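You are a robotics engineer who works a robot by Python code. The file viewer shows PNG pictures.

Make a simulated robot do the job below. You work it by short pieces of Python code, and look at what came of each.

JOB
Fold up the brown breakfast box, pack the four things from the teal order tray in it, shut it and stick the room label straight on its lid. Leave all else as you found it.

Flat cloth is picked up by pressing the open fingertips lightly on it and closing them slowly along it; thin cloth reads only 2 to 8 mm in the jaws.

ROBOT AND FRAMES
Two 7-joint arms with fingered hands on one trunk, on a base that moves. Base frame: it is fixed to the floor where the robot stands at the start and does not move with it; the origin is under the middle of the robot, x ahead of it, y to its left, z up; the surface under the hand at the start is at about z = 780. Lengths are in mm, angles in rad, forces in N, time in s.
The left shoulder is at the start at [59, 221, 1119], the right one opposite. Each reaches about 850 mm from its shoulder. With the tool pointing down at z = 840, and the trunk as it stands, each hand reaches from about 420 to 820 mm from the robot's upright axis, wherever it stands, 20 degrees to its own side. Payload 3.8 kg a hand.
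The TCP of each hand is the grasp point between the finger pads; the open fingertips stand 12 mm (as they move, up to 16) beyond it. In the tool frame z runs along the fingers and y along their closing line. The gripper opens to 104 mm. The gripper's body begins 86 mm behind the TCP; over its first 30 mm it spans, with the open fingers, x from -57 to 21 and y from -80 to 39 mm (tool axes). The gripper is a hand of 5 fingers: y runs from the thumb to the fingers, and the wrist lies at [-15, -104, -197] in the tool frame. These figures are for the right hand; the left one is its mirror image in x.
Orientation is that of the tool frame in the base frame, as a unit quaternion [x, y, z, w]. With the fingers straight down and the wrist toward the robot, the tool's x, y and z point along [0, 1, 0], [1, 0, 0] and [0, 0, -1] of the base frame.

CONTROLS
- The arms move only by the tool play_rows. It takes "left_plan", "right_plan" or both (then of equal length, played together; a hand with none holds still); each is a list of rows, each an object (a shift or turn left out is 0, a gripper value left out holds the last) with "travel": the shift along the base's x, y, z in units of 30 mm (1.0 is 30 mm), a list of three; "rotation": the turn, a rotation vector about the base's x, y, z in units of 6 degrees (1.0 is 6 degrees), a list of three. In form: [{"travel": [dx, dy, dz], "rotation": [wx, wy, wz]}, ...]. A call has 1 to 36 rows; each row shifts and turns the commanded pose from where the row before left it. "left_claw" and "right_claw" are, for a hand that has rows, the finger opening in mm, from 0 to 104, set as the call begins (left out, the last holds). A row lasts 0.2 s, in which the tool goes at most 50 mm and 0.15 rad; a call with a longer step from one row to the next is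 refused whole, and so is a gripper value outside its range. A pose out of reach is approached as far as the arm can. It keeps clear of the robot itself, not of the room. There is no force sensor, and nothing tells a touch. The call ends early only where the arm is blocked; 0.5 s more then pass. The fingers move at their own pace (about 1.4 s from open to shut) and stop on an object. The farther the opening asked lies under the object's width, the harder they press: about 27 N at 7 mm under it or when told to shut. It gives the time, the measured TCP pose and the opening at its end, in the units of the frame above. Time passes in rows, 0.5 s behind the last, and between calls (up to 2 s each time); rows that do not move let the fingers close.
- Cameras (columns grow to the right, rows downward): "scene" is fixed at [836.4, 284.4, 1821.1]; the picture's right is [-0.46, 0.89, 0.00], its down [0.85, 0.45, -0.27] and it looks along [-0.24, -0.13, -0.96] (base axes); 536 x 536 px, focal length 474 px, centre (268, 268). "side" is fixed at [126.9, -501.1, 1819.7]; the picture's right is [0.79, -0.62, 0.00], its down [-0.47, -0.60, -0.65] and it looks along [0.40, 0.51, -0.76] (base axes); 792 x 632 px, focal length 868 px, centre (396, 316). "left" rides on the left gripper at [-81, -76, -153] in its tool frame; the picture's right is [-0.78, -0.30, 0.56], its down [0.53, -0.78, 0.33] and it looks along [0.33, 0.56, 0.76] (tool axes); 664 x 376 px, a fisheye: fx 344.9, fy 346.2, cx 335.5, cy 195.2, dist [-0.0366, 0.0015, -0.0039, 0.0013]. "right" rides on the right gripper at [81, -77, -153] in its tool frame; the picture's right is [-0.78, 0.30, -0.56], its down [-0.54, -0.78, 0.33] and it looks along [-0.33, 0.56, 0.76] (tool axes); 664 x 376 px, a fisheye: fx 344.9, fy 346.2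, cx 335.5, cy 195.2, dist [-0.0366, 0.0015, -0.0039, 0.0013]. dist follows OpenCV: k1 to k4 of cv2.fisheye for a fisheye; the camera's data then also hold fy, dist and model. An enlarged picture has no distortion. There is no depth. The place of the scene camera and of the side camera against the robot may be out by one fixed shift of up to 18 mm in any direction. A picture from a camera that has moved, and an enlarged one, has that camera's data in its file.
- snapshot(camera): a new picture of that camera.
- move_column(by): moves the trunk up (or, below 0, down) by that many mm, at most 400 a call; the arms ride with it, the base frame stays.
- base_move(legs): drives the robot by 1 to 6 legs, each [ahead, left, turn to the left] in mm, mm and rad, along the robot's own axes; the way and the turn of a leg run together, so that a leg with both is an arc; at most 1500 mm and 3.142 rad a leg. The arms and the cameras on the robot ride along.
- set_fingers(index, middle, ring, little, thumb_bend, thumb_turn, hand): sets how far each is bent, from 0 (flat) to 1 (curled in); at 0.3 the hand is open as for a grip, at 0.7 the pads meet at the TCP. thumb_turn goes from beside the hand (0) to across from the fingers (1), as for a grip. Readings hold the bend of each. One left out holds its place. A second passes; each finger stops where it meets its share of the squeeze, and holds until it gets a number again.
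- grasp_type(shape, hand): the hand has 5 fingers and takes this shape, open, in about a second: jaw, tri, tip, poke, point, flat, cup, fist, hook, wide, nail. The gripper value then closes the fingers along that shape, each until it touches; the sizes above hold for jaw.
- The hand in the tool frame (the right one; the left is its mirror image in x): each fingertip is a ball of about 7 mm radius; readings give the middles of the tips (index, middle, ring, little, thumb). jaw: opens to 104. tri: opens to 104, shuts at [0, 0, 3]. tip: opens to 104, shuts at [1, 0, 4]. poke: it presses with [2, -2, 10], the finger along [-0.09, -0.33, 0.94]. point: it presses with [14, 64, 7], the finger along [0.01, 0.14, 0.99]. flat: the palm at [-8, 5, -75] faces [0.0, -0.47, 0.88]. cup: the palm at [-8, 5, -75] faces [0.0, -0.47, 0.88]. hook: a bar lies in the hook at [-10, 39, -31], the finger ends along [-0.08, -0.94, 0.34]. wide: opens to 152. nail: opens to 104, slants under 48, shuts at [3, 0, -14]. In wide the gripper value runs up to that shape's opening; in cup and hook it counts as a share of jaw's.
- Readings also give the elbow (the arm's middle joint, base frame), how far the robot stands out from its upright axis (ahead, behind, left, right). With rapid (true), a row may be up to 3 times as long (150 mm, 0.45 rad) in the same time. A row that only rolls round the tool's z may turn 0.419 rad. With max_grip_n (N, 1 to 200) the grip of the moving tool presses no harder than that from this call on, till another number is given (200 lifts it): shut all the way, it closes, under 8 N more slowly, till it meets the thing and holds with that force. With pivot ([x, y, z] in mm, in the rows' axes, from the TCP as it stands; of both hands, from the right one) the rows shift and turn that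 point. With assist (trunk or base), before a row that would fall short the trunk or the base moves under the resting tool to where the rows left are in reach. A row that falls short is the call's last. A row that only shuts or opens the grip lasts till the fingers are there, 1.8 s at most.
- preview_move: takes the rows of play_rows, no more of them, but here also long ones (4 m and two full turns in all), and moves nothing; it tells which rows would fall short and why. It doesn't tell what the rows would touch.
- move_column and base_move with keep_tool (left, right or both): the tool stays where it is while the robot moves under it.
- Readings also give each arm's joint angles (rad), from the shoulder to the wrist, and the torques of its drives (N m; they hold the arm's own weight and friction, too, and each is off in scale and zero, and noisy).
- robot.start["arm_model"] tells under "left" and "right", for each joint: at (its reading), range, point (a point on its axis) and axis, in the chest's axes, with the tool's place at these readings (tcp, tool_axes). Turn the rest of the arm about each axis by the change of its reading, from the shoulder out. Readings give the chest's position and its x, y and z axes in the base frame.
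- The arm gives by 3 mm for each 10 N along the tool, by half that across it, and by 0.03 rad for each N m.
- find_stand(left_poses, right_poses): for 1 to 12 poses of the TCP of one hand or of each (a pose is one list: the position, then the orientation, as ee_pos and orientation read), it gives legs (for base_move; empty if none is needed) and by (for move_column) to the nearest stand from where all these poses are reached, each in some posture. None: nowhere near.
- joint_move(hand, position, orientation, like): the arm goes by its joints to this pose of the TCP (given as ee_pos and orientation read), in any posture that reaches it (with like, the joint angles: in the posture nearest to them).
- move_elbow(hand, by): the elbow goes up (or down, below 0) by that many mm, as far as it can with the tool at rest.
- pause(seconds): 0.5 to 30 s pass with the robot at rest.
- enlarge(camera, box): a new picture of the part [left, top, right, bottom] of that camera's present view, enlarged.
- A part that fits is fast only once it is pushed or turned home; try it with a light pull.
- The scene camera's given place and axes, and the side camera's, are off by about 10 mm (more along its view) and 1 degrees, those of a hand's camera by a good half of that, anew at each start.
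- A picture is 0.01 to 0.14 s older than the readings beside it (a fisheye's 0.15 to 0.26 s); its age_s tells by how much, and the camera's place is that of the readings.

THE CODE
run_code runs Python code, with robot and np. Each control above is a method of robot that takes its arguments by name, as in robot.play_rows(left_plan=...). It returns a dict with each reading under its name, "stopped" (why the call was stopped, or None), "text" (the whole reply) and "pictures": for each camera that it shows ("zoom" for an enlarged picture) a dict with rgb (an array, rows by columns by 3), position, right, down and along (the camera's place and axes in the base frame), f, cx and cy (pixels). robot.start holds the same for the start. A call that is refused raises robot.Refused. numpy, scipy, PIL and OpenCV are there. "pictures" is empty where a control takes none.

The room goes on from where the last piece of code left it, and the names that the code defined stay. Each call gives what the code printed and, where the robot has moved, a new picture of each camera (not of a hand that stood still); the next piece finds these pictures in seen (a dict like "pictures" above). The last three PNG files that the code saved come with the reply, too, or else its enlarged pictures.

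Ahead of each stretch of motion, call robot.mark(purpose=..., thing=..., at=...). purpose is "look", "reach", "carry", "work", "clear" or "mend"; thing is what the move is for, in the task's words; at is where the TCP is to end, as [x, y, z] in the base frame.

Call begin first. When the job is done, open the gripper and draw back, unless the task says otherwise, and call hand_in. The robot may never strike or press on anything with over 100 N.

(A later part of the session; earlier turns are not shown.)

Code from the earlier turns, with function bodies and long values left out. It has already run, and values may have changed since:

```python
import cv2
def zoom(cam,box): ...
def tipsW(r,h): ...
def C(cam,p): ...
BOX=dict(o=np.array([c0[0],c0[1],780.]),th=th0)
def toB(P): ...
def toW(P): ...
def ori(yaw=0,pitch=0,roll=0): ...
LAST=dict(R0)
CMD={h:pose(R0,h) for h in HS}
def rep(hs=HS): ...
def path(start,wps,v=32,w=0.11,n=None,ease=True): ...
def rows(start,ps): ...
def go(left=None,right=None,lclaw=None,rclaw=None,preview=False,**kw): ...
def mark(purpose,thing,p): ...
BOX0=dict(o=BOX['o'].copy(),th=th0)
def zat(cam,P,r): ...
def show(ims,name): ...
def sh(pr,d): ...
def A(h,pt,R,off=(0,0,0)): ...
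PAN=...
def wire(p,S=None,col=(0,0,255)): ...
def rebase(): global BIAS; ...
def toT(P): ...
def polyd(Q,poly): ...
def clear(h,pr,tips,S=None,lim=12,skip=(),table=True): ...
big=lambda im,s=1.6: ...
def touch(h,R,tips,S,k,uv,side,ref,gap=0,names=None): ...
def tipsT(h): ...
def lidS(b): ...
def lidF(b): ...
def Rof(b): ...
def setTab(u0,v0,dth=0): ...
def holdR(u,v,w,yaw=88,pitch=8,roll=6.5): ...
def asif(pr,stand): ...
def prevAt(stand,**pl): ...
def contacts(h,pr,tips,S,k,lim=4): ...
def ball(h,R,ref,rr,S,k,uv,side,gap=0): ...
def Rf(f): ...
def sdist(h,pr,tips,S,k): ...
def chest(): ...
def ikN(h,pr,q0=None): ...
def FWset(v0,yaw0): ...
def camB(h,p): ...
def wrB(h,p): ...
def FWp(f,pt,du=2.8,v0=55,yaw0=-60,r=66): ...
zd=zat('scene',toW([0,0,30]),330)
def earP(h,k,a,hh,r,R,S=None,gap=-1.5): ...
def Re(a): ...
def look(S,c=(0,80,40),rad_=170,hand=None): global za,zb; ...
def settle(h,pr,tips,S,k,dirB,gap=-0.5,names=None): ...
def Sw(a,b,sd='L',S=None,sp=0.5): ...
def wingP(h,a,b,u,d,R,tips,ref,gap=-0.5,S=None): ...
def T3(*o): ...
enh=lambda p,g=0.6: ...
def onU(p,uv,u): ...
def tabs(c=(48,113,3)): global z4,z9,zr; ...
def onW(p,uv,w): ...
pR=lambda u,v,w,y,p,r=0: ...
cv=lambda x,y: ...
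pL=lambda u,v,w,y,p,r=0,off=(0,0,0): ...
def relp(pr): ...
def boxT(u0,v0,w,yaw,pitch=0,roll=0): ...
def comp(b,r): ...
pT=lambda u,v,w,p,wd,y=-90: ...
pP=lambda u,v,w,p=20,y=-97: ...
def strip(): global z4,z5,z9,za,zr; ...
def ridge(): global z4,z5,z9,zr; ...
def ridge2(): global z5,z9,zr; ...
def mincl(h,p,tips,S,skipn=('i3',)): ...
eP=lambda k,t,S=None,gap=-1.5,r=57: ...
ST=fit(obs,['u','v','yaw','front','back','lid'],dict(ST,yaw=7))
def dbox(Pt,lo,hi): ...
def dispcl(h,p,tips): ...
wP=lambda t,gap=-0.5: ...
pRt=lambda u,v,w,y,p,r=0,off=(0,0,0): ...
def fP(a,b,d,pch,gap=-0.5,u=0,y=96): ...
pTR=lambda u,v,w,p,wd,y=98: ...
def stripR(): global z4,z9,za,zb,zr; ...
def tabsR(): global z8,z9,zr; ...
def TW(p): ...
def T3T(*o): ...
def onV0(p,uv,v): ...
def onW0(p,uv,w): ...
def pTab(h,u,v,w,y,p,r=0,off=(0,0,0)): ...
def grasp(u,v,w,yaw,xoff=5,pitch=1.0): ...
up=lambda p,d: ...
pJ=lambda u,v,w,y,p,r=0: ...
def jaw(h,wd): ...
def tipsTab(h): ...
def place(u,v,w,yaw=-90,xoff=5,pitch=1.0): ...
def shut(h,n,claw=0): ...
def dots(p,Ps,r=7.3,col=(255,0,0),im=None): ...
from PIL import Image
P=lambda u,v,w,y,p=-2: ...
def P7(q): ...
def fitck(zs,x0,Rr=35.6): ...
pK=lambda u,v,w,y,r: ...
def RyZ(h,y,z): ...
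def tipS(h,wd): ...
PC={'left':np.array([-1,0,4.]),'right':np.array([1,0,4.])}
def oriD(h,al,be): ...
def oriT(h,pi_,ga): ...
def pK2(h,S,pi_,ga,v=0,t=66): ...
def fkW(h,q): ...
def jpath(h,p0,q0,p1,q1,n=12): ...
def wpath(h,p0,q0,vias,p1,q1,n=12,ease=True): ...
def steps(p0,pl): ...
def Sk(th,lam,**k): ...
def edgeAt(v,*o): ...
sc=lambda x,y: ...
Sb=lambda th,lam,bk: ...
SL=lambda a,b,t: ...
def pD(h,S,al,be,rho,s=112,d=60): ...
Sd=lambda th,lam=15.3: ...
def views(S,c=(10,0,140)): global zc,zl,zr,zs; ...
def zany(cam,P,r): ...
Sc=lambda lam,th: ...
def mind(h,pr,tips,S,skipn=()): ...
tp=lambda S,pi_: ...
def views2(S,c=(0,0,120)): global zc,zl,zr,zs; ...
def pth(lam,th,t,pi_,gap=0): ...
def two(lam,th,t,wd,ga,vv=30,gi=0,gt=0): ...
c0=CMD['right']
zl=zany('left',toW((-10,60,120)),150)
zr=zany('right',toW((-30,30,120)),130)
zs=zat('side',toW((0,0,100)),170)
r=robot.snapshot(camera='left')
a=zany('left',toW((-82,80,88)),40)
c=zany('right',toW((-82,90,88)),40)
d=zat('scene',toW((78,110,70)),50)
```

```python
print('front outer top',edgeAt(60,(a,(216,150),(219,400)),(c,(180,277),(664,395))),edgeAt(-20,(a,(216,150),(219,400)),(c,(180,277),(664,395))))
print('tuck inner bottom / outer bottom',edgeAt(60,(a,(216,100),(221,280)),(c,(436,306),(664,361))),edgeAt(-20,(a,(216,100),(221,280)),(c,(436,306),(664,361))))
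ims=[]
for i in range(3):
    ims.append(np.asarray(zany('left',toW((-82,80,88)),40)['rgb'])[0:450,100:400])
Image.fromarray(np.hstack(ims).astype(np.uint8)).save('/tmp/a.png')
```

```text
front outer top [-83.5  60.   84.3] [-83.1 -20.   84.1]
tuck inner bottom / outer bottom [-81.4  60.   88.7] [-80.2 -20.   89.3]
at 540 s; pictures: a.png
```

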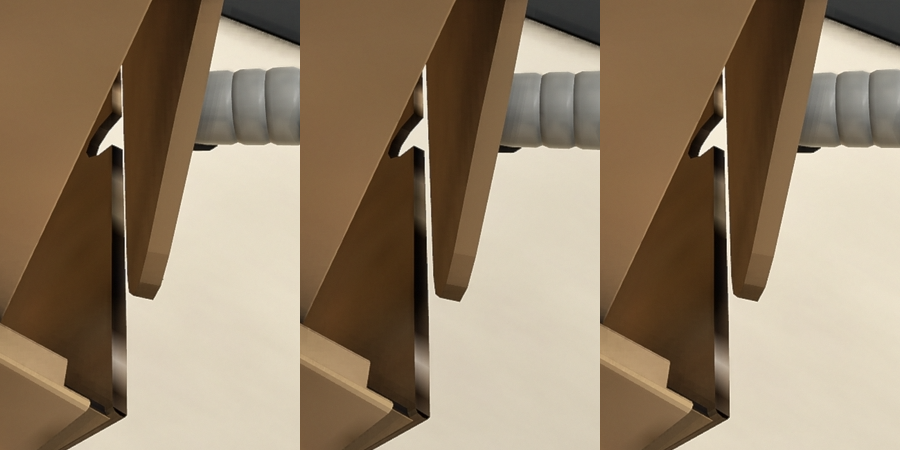

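```python
c0=CMD['right']
go(right=[sh(c0,(3,0.6,0.3)),sh(c0,(6,1.2,0))]); rep(['right']); print(LAST['left_fingertips'][0])
a=zany('left',toW((-82,80,88)),40); c=zany('right',toW((-82,90,88)),40)
show([a,c],'a.png')
```

```text
right tcp [-47.   54.8 142.2] ypr [-9.8 36.5 -0.2] err [-2.  -0.7 -1.6] [-0.2 -0.1  0. ] w 52.4 tip q [ 0.46  0.41 -1.03  2.11 -0.54 -1.18  1.06]
   tips [[-18.5, 49.8, 158.9], [-79.6, 51.9, 177.5], [-88.6, 36.4, 183.2], [-96.1, 26.2, 187.0], [-73.0, 58.9, 118.7]]
[-0.6, 50.4, 4.0]
at 546 s; pictures: scene, right, side, a.png
```

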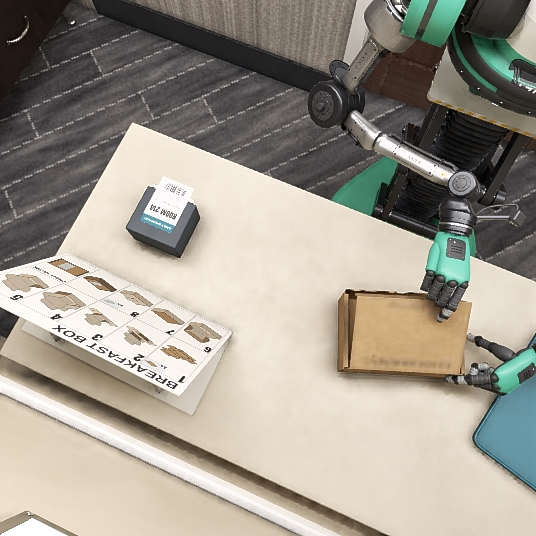

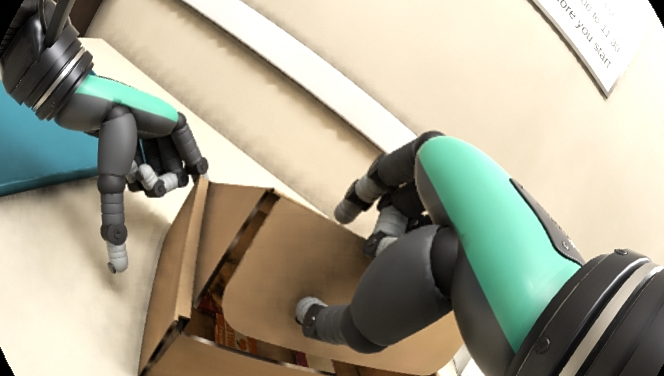

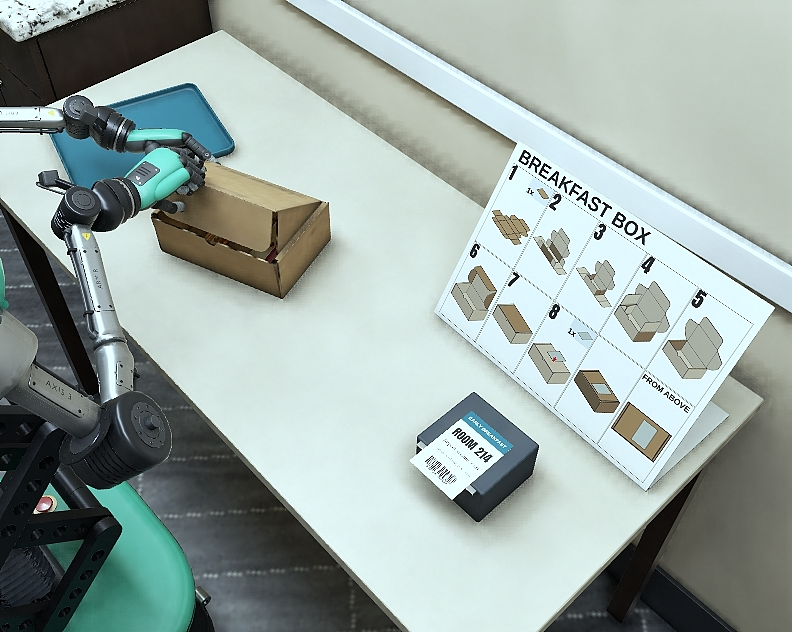

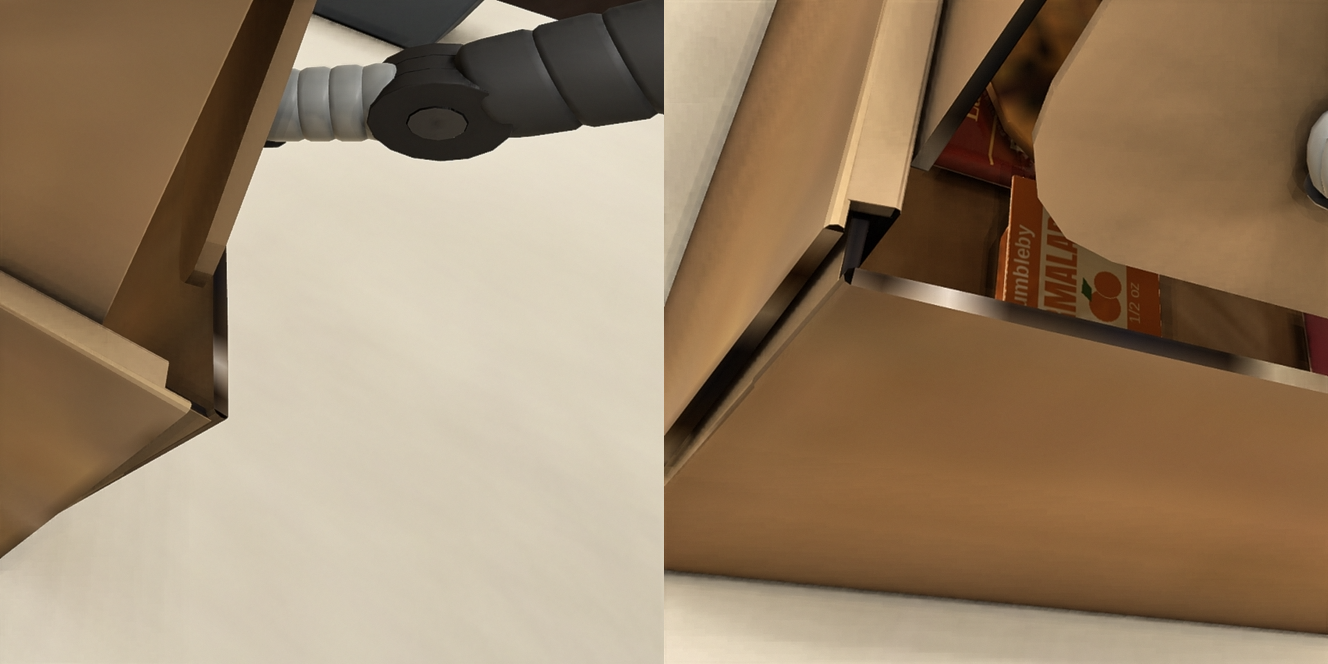

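```python
IX=np.array(LAST['right_fingertips'][0]); e0=toB(CMD['right'][0]+CMD['right'][1]@IX)-toB(tipsW(LAST,'right')[0]); print(e0.round(1))
pI=lambda u,w,pi_,v=50,yw=-9: A('right',(u,v,w),ori(yw,pi_,0),IX)
kc=[pI(-22,141,37.5),pI(-31,122,21),pI(-39,104,14),pI(-42,87,11)]
pp=path(CMD['right'],kc,v=11,w=0.07)
T_=np.array(LAST['right_fingertips'])
for q_ in pp: print(toB(q_[0]+q_[1]@T_[4]).round(0),{k:v for k,v in clear('right',q_,T_,dict(Sc(90,90)),lim=8).items() if k.startswith('front')},end=' ')
r=robot.preview_move(right_plan=rows(CMD['right'],pp)); print(len(pp),r['text'][:30])
if 'every row' in r['text']:
    mark('work','lid',kc[-1][0]); go(right=pp); rep()
    views2(Sc(90,88),(0,0,70))
```

```text
[2.  0.6 1.6]
[-71.  59. 118.] {} [-73.  59. 111.] {} [-75.  59. 102.] {} [-78.  58.  99.] {} [-82.  59.  98.] {'front:t3': 7} [-86.  59.  99.] {'front:t3': 7} [-90.  59.  99.] {} [-94.  60.  98.] {} [-99.  60.  95.] {} [-104.   60.   89.] {} [-107.   60.   81.] {} [-108.   60.   76.] {} [-108.   60.   75.] {} 13 every row is in reach
right fi
left tcp [ 42.1 128.   48.5] ypr [-46.9  20.5 -45.2] err [-1.4 -0.1  0.8] [ 0.1 -0.1  0.1] w 98.2 tip q [ 0.54  0.82 -0.78  1.5  -1.13  0.47  2.77]
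   tips [[89.2, 96.3, 61.3], [55.8, 167.5, 73.3], [62.3, 183.1, 66.2], [69.8, 193.6, 62.4], [-7.3, 158.9, 33.8]]
right tcp [-76.7  56.6  86.9] ypr [-9.  11.6  0.1] err [-1.8  1.3  2.5] [ 0.2 -0.5 -0. ] w 51.4 tip q [ 0.51  0.36 -0.96  2.06 -0.08 -1.42  0.87]
   tips [[-43.5, 52.2, 88.4], [-91.6, 50.3, 132.3], [-97.5, 34.3, 139.9], [-102.8, 23.6, 145.7], [-109.3, 61.6, 77.9]]
at 551 s; pictures: scene, right, left, side, b.png, c.png
```

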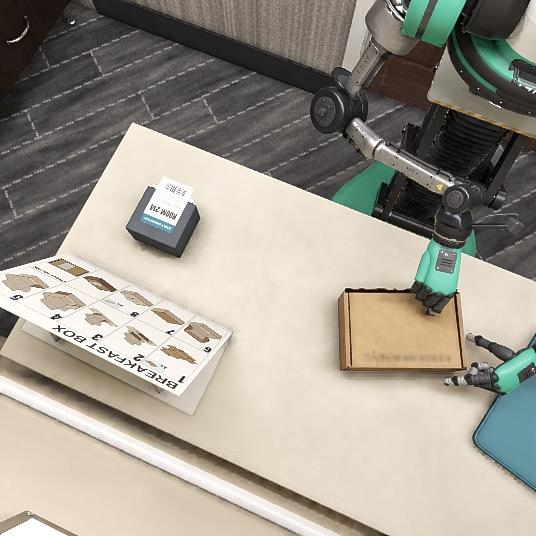

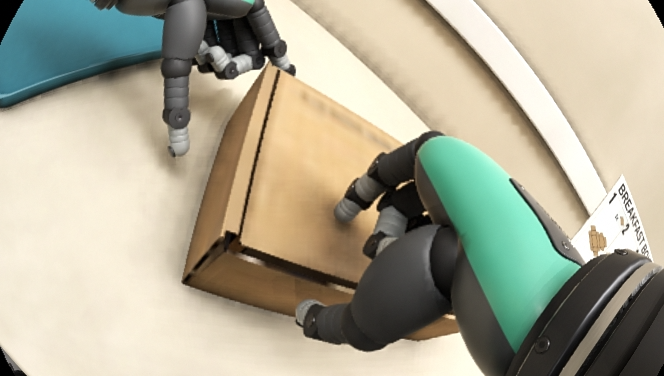

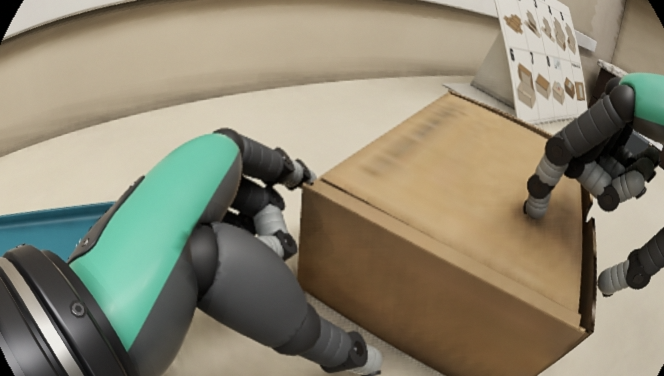

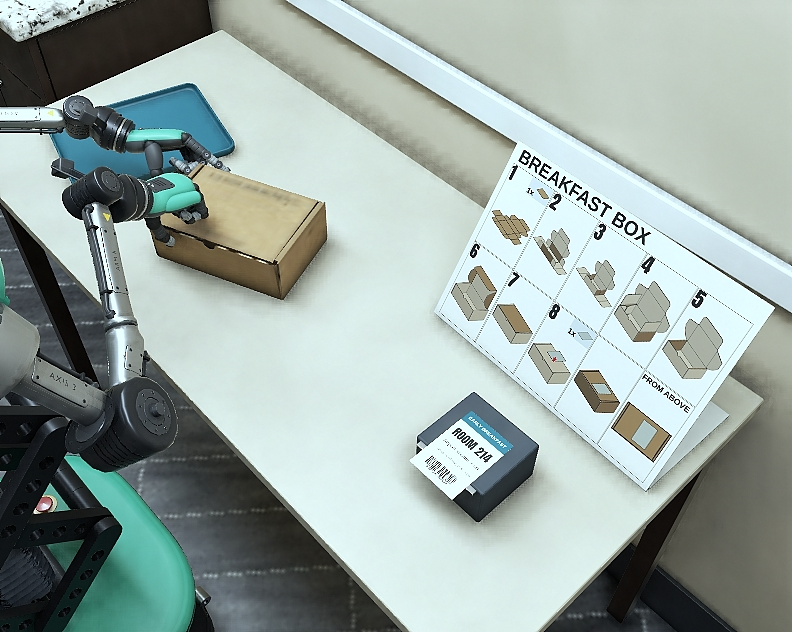

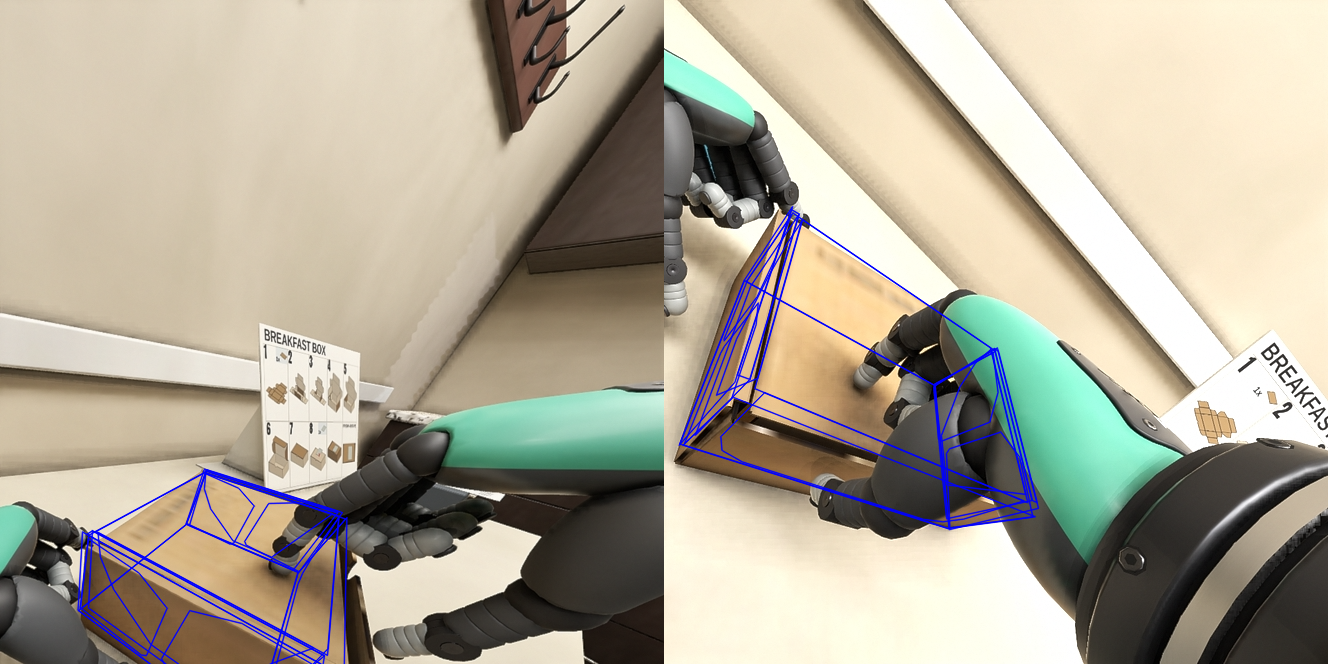

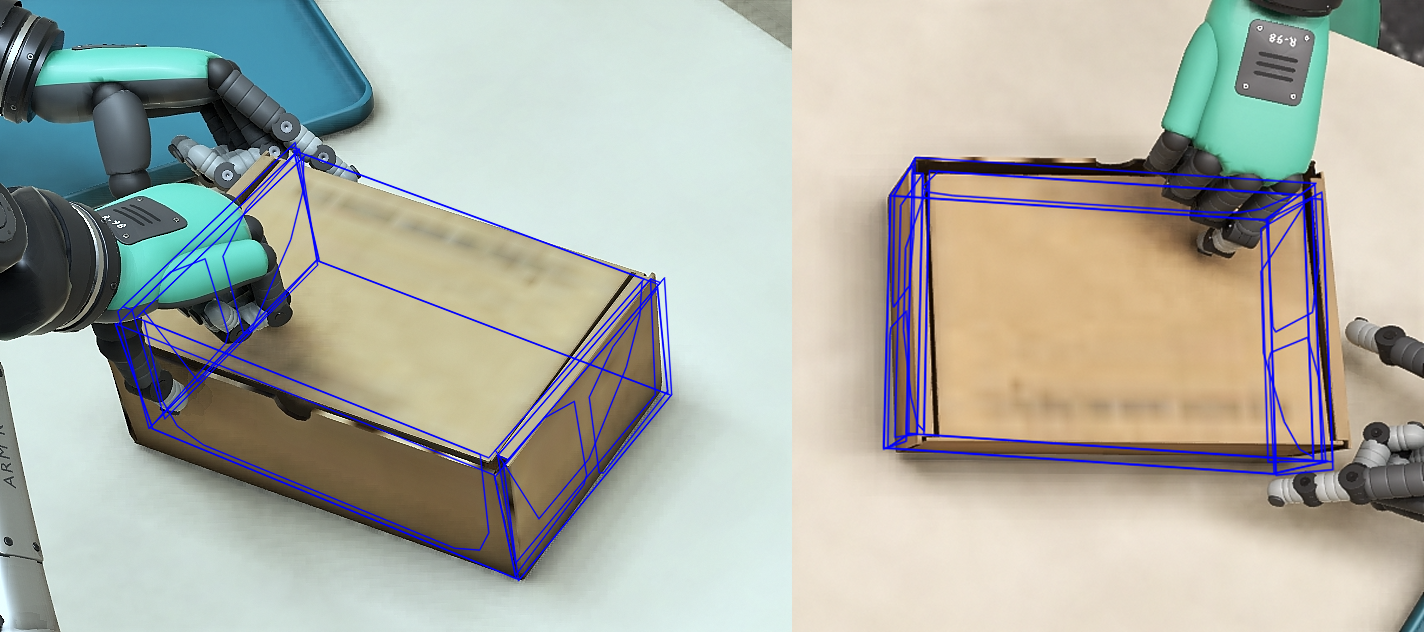

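```python
import inspect
print(BOX, ST)
print(PC)
rep()
```

```text
{'o': array([610.41, 459.79, 780.  ]), 'th': np.float64(0.4158831960932603)} {'u': 0, 'v': 0, 'w': 0, 'yaw': 0, 'pitch': 0, 'roll': 0, 'front': np.float64(85.55863181806), 'back': np.float64(92.52386625088981), 'lid': np.float64(56.94815378097161), 'tuck': 94, 'efL': 90, 'ebL': 90, 'dustL': 89, 'sideL': 90, 'stripL': 85, 'inL': 95, 'efR': 90, 'ebR': 90, 'dustR': 89, 'sideR': 90, 'stripR': 90, 'inR': 90}
{'left': array([-1.,  0.,  4.]), 'right': array([1., 0., 4.])}
left tcp [ 42.1 128.   48.5] ypr [-46.9  20.5 -45.2] err [-1.4 -0.1  0.8] [ 0.1 -0.1  0.1] w 98.2 tip q [ 0.54  0.82 -0.78  1.5  -1.13  0.47  2.77]
   tips [[89.2, 96.3, 61.3], [55.8, 167.5, 73.3], [62.3, 183.1, 66.2], [69.8, 193.6, 62.4], [-7.3, 158.9, 33.8]]
right tcp [-76.7  56.6  86.9] ypr [-9.  11.6  0.1] err [-1.8  1.3  2.5] [ 0.2 -0.5 -0. ] w 51.4 tip q [ 0.51  0.36 -0.96  2.06 -0.08 -1.42  0.87]
   tips [[-43.5, 52.2, 88.4], [-91.6, 50.3, 132.3], [-97.5, 34.3, 139.9], [-102.8, 23.6, 145.7], [-109.3, 61.6, 77.9]]
at 551 s; pictures: none, as the robot has not moved
```

```python
a=C('side',robot.snapshot(camera='side')['pictures']['side']); b=C('scene',robot.snapshot(camera='scene')['pictures']['scene'])
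show([a,big(b,632/536)],'a.png')
zcard=zat('side',TW((162,-228,70)),130)
show([zcard],'b.png')
zd=zat('side',TW((-20,-465,60)),110); zd2=zat('scene',TW((-20,-465,60)),130)
show([zd,big(zd2,632/536)],'c.png')
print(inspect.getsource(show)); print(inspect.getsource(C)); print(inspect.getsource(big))
print(LAST.keys())
```

```text
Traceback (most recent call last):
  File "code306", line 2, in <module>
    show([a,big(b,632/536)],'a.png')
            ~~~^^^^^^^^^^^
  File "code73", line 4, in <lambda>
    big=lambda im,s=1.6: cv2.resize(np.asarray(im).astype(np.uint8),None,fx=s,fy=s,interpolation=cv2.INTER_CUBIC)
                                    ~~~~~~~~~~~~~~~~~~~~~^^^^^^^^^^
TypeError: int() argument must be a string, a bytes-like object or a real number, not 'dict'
at 551 s; pictures: none, as the robot has not moved
```

```python
show([a['rgb'],big(b['rgb'],632/536)],'a.png')
zcard=zat('side',TW((162,-228,70)),130)
show([zcard['rgb']],'b.png')
zd=zat('side',TW((-20,-465,60)),110); zd2=zat('scene',TW((-20,-465,60)),130)
show([zd['rgb'],big(zd2['rgb'],632/536)],'c.png')
print(LAST.keys())
```

```text
dict_keys(['stopped', 'text', 'time_s', 'left_ee_pos', 'left_orientation', 'left_gripper_width', 'left_shape', 'left_bend', 'left_fingertips', 'left_joint angles', 'left_joint torques', 'left_elbow', 'right_ee_pos', 'right_orientation', 'right_gripper_width', 'right_shape', 'right_bend', 'right_fingertips', 'right_joint angles', 'right_joint torques', 'right_elbow', 'trunk travel left (down, up)', 'robot x, y, heading', 'stands out', 'chest position', 'chest axes', 'pictures', 'arm_model', "left joints allow a turn about the tool's z of", "right joints allow a turn about the tool's z of"])
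at 551 s; pictures: a.png, b.png, c.png
```

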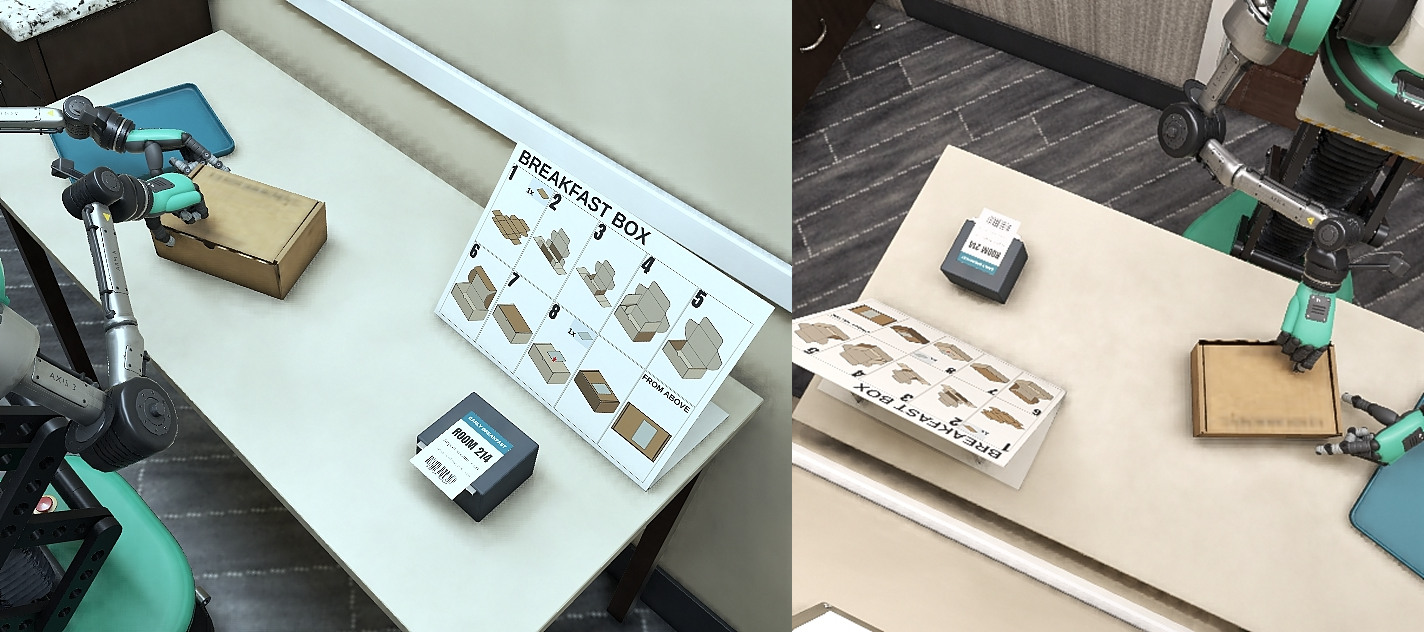

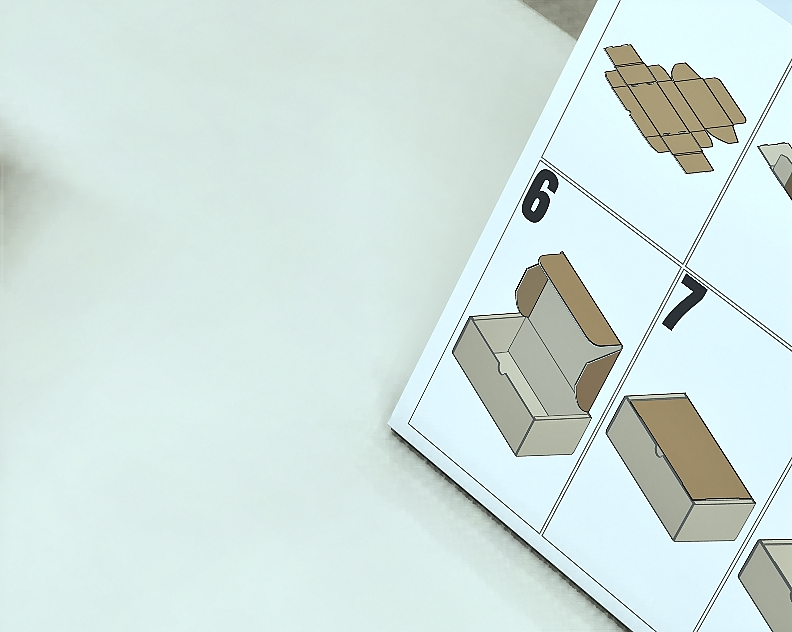

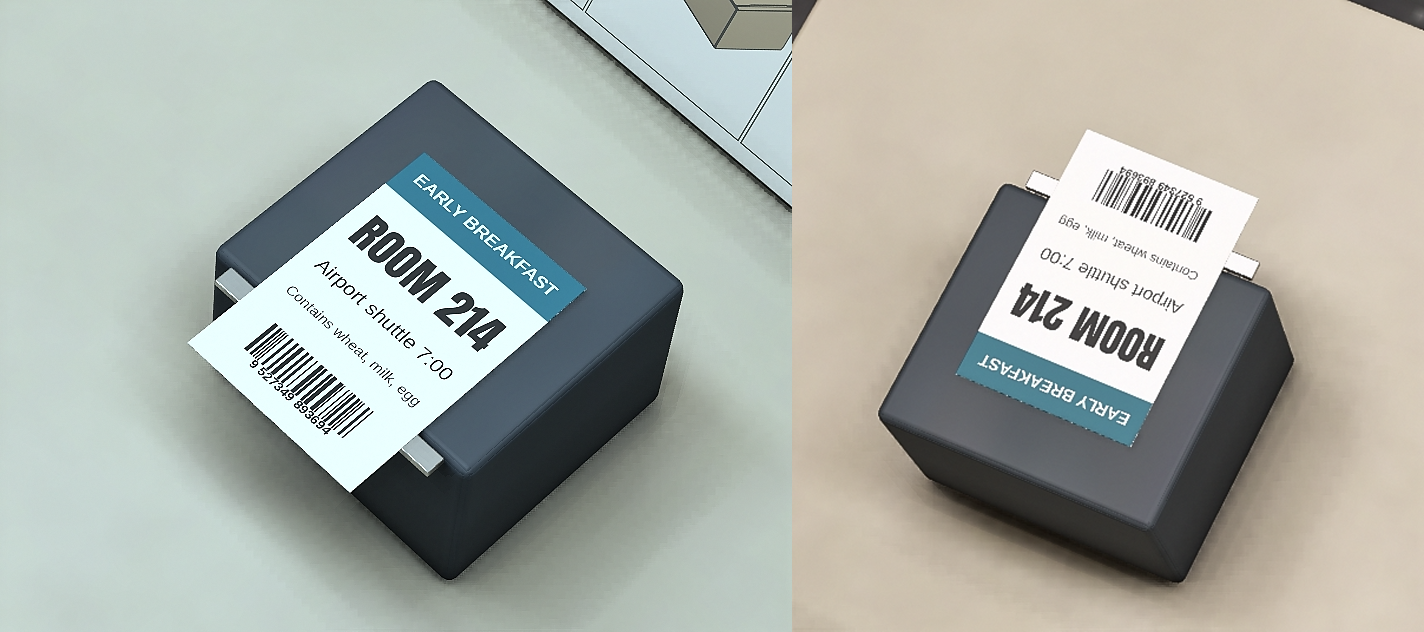

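```python
z1=C('side',zoom('side',[520,295,690,431])); z2=C('side',zoom('side',[590,370,710,466]))
show([z1,z2],'a.png')
zs=zat('side',toW((0,0,60)),130); zc=zat('scene',toW((0,0,60)),160)
show([zs,big(zc['rgb'],632/536)],'c.png')
```

```text
at 551 s; pictures: a.png, c.png
```

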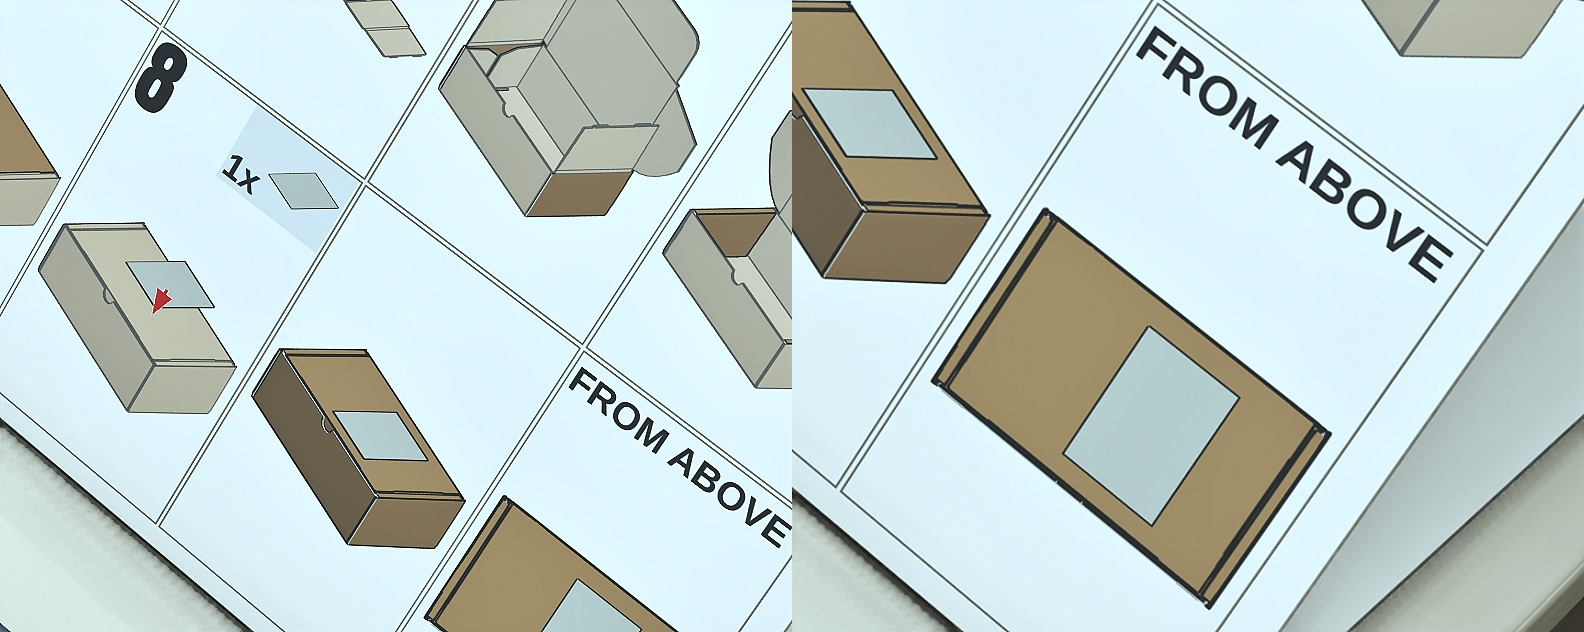

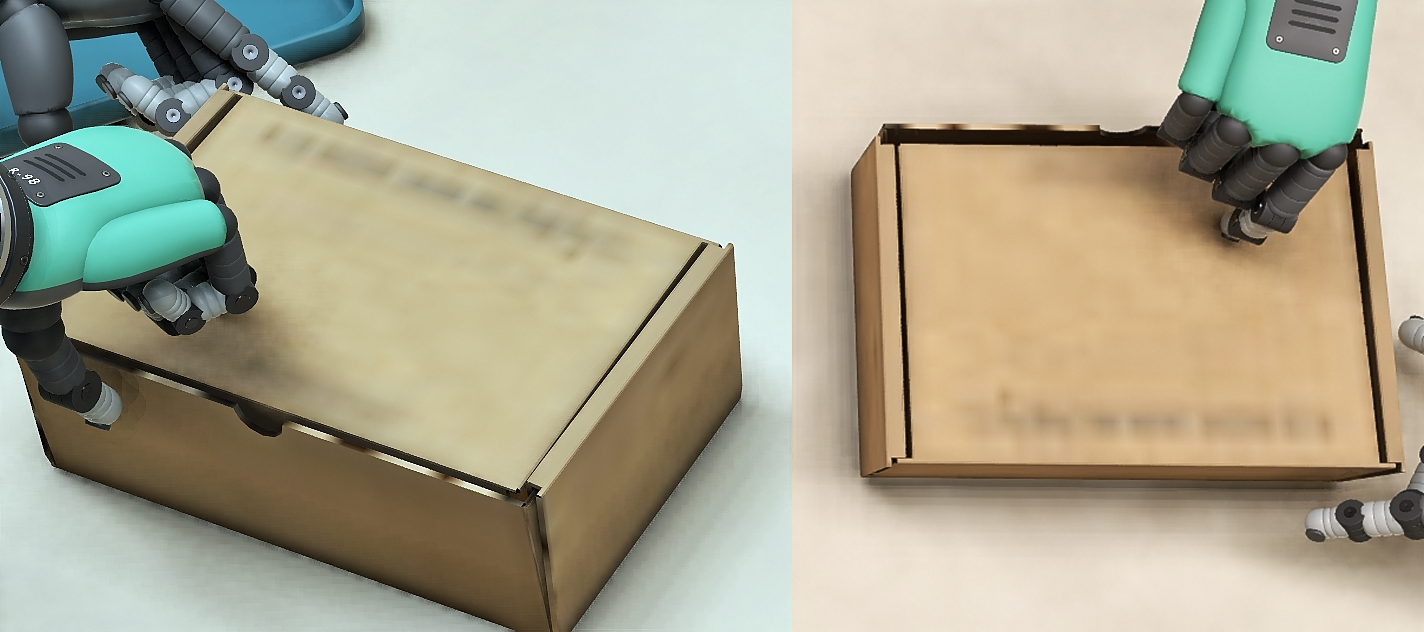

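```python
src=np.float32([(1046,208),(1331,433),(1210,608),(932,381)]); dst=np.float32([(79,119),(79,-119),(-79,-119),(-79,119)])
H=cv2.getPerspectiveTransform(src,dst)
lab=cv2.perspectiveTransform(np.float32([[(1149,326),(1239,398),(1153,526),(1063,453)]]),H)[0]; print(lab.round(1),lab.mean(0))
k=536/632
s2=lambda x,y:((x-792)*k,y*k)
Lc={}
for n,a_,b_ in [('TL',(424,152),(1134,446)),('TR',(587,290),(956,374)),('BR',(351,492),(1087,129)),('BL',(187,344),(1258,198))]:
    print(n,T3T((zd,a_),(zd2,s2(*b_))))
```

```text
[[ 57.5  17.9]
 [ 57.1 -57.4]
 [-58.2 -58.2]
 [-58.3  18.2]] [ -0.46 -19.88]
TL (array([  27.5, -428.8,   74.2]), 0.9)
TR (array([  28. , -505.8,   73.4]), 0.6)
BR (array([ -86.2, -505.5,   73.4]), 0.4)
BL (array([ -86.7, -429.3,   73.3]), 0.0)
at 551 s; pictures: none, as the robot has not moved
```

```python
zd=zat('side',TW((-60,-467,70)),62); zd2=zat('scene',TW((-50,-467,70)),85)
show([zd,big(zd2['rgb'],632/536)],'a.png')
zs=zat('side',toW((0,0,50)),150); zc=zat('scene',toW((0,0,60)),160)
show([zs,big(zc['rgb'],632/536)],'c.png')
```

```text
at 551 s; pictures: a.png, c.png
```

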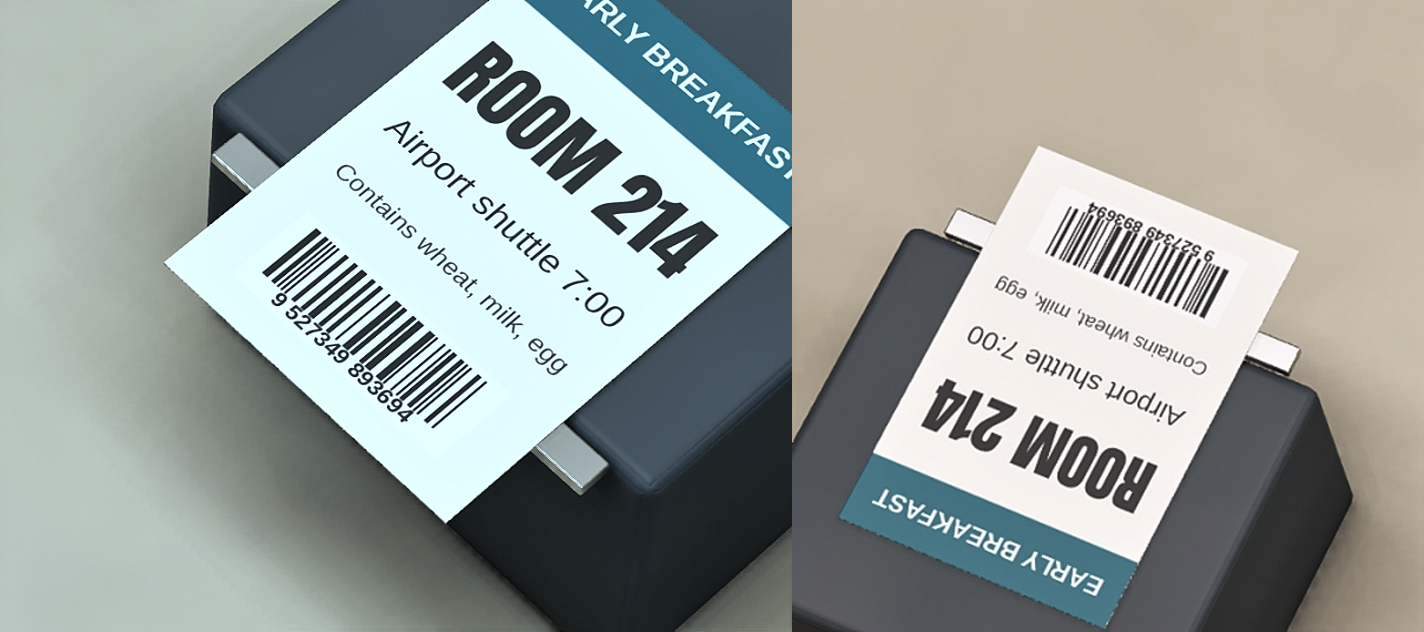

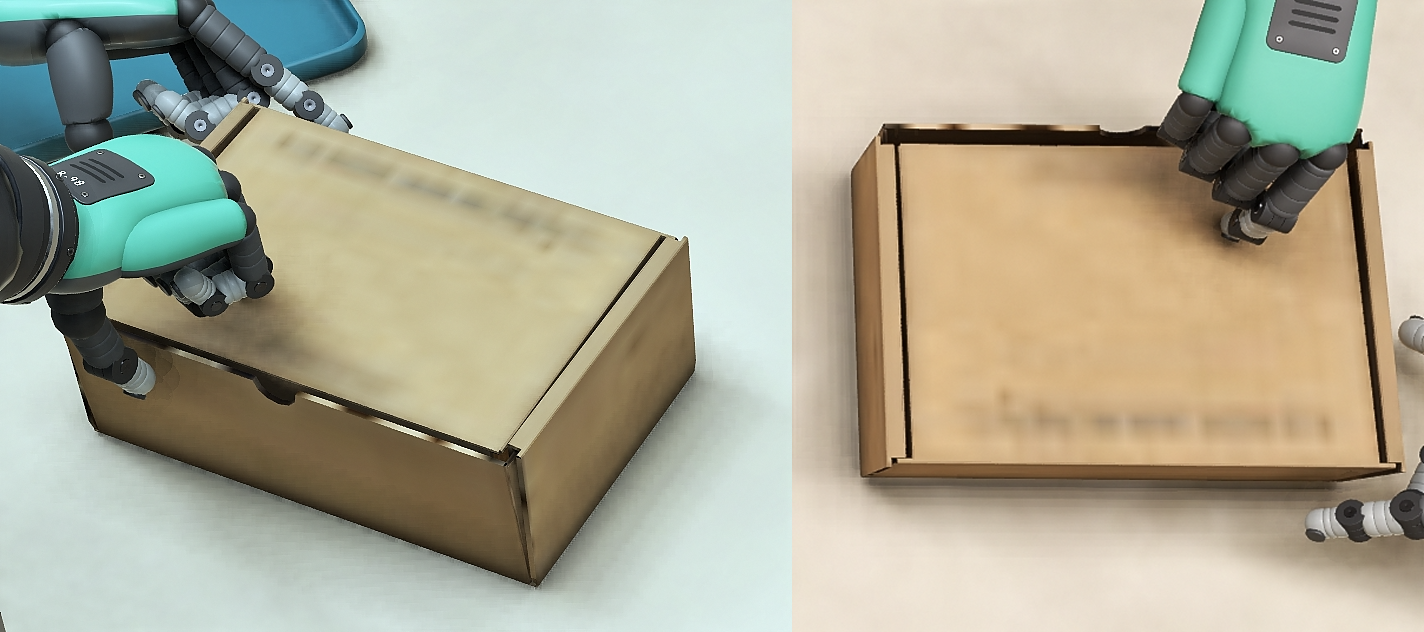

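```python
for n,a_,b_ in [('bar front R top',(582,487),(956,209)),('bar back R',(608,463),(945,233)),('bar front L',(212,155),(1300,345)),('BR',(446,522),(1038,146)),('BL',(165,263),(1299,251)),('disp top FR',(648,490),(912,231))]:
    print(n,T3T((zd,a_),(zd2,s2(*b_))))
for n,a_,b_ in [('lid FR',(502,450),(899,145)),('lid BR',(662,236),(906,458)),('lid BL',(253,105),(1379,463)),('sideR top back out',(684,240),(884,460)),('sideR top front out',(523,449),(881,145)),('front top R',(507,461),(884,126))]:
    print(n,T3((zs,a_),(zc,s2(*b_))))
for n,p in [('bot FR',(537,586)),('bot BR',(695,372)),('bot FL',(97,430))]: print(n,onW(zs,p,0))
for n,p in [('bot FR',(851,171)),('bot BR',(861,476))]: print(n,onW(zc,s2(*p),0))
print({k:PAN[k] for k in ('lid','tuck','front','back')})
```

```text
bar front R top (array([ -61.7, -517.4,   72.5]), 0.2)
bar back R (array([ -54.5, -517.1,   72.4]), 0.3)
bar front L (array([ -62.6, -417.5,   73.3]), 0.3)
BR (array([ -86.2, -505.4,   73.2]), 0.2)
BL (array([ -86.5, -429.2,   73.5]), 0.3)
disp top FR (array([ -52.1, -525.8,   70.8]), 0.1)
lid FR (array([ -74.1, -108.2,   80.7]), 0.3)
lid BR (array([  74.6, -101.6,   85.2]), 0.7)
lid BL (array([ 62.2, 118.6,  85.6]), 1.6)
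sideR top back out (array([  76.3, -112.2,   85.9]), 0.5)
sideR top front out (array([ -72.5, -117.9,   84.6]), 0.7)
front top R (array([ -82.1, -116.3,   85. ]), 0.3)
bot FR [ -75.9 -119.3    0. ]
bot BR [  78.  -111.7    0. ]
bot FL [-89.4 117.4   0. ]
bot FR [ -76.7 -119.3    0. ]
bot BR [  79.5 -110.     0. ]
{'lid': ('back', (161, 0), (1, 0), [(161, -108), (311, -108), (311, 108), (161, 108)]), 'tuck': ('lid', (311, 0), (1, 0), [(311, -103), (366, -103), (382, -96), (388.5, -80), (388.5, 80), (382, 96), (366, 103), (311, 103)]), 'front': ('bot', (-77.5, 0), (-1, 0), [(-77.5, -116), (-159.8, -116), (-159.8, 116), (-77.5, 116)]), 'back': ('bot', (77.5, 0), (1, 0), [(77.5, -116), (161, -116), (161, 116), (77.5, 116)])}
at 551 s; pictures: none, as the robot has not moved
```

```python
ST.update(u=-6,v=4.5,yaw=3.0,lid=91,tuck=100); rebase()
print(BOX, BOX0, toT(BOX['o']), np.degrees(BOX['th']-BOX0['th']))
print(LAST['robot x, y, heading'], LAST['trunk travel left (down, up)'])
rep()
print([ (j['range']) for j in robot.start['arm_model']['right']['joints']] if 'joints' in robot.start['arm_model']['right'] else robot.start['arm_model']['right'])
```

```text
{'o': array([603.1 , 461.48, 780.  ]), 'th': np.float64(0.4682430736530902)} {'o': array([584.2, 362.6, 780. ]), 'th': np.float64(0.07449023648119393)} [26.2  97.19  0.  ] 22.560375741251573
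[71.3, 427.7, 0.076] [-266.0, 190.0]
left tcp [ 54.5 120.8  48.5] ypr [-49.9  20.5 -45.2] err [-1.4  0.   0.8] [ 0.1 -0.1  0.1] w 98.2 tip q [ 0.54  0.82 -0.78  1.5  -1.13  0.47  2.77]
   tips [[99.8, 86.7, 61.3], [70.2, 159.6, 73.3], [77.6, 174.8, 66.2], [85.6, 184.9, 62.4], [6.8, 154.3, 33.8]]
right tcp [-67.8  55.7  86.9] ypr [-12.   11.6   0.1] err [-1.7  1.4  2.5] [ 0.2 -0.5 -0. ] w 51.4 tip q [ 0.51  0.36 -0.96  2.06 -0.08 -1.42  0.87]
   tips [[-34.9, 49.6, 88.4], [-83.1, 50.3, 132.3], [-89.8, 34.5, 139.9], [-95.6, 24.2, 145.7], [-100.1, 62.4, 77.9]]
{'at': [1.33762, 0.47613, -0.83933, 1.73468, 0.69935, -1.73276, 0.82833], 'range': [[-1.15192, 2.96706], [-0.40143, 2.56563], [-2.56563, 2.56563], [0.03491, 2.51327], [-2.86234, 2.86234], [-2.00713, 2.00713], [-3.00197, 3.00197]], 'point': [[39.7, -152.2, 0.2], [39.7, -221.2, 0.2], [115.4, -261.3, -17.8], [306.6, -335.4, -42.8], [369.7, -269.3, 16.6], [445.2, -107.1, 149.8], [485.3, -107.1, 112.2]], 'axis': [[0.0, -1.0, -0.0001], [-0.2307, 0.0001, -0.973], [0.8648, -0.4583, -0.2051], [-0.1262, -0.5938, 0.7947], [0.3384, 0.7273, 0.5971], [0.5037, -0.676, 0.5379], [0.7298, -0.0001, -0.6836]], 'slides': [False, False, False, False, False, False, False], 'tcp': [581.9, -92.1, -26.6], 'tool_axes': [[0.0, 1.0, -0.0002], [0.9852, 0.0, 0.1715], [0.1715, -0.0002, -0.9852]]}
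at 551 s; pictures: none, as the robot has not moved
```

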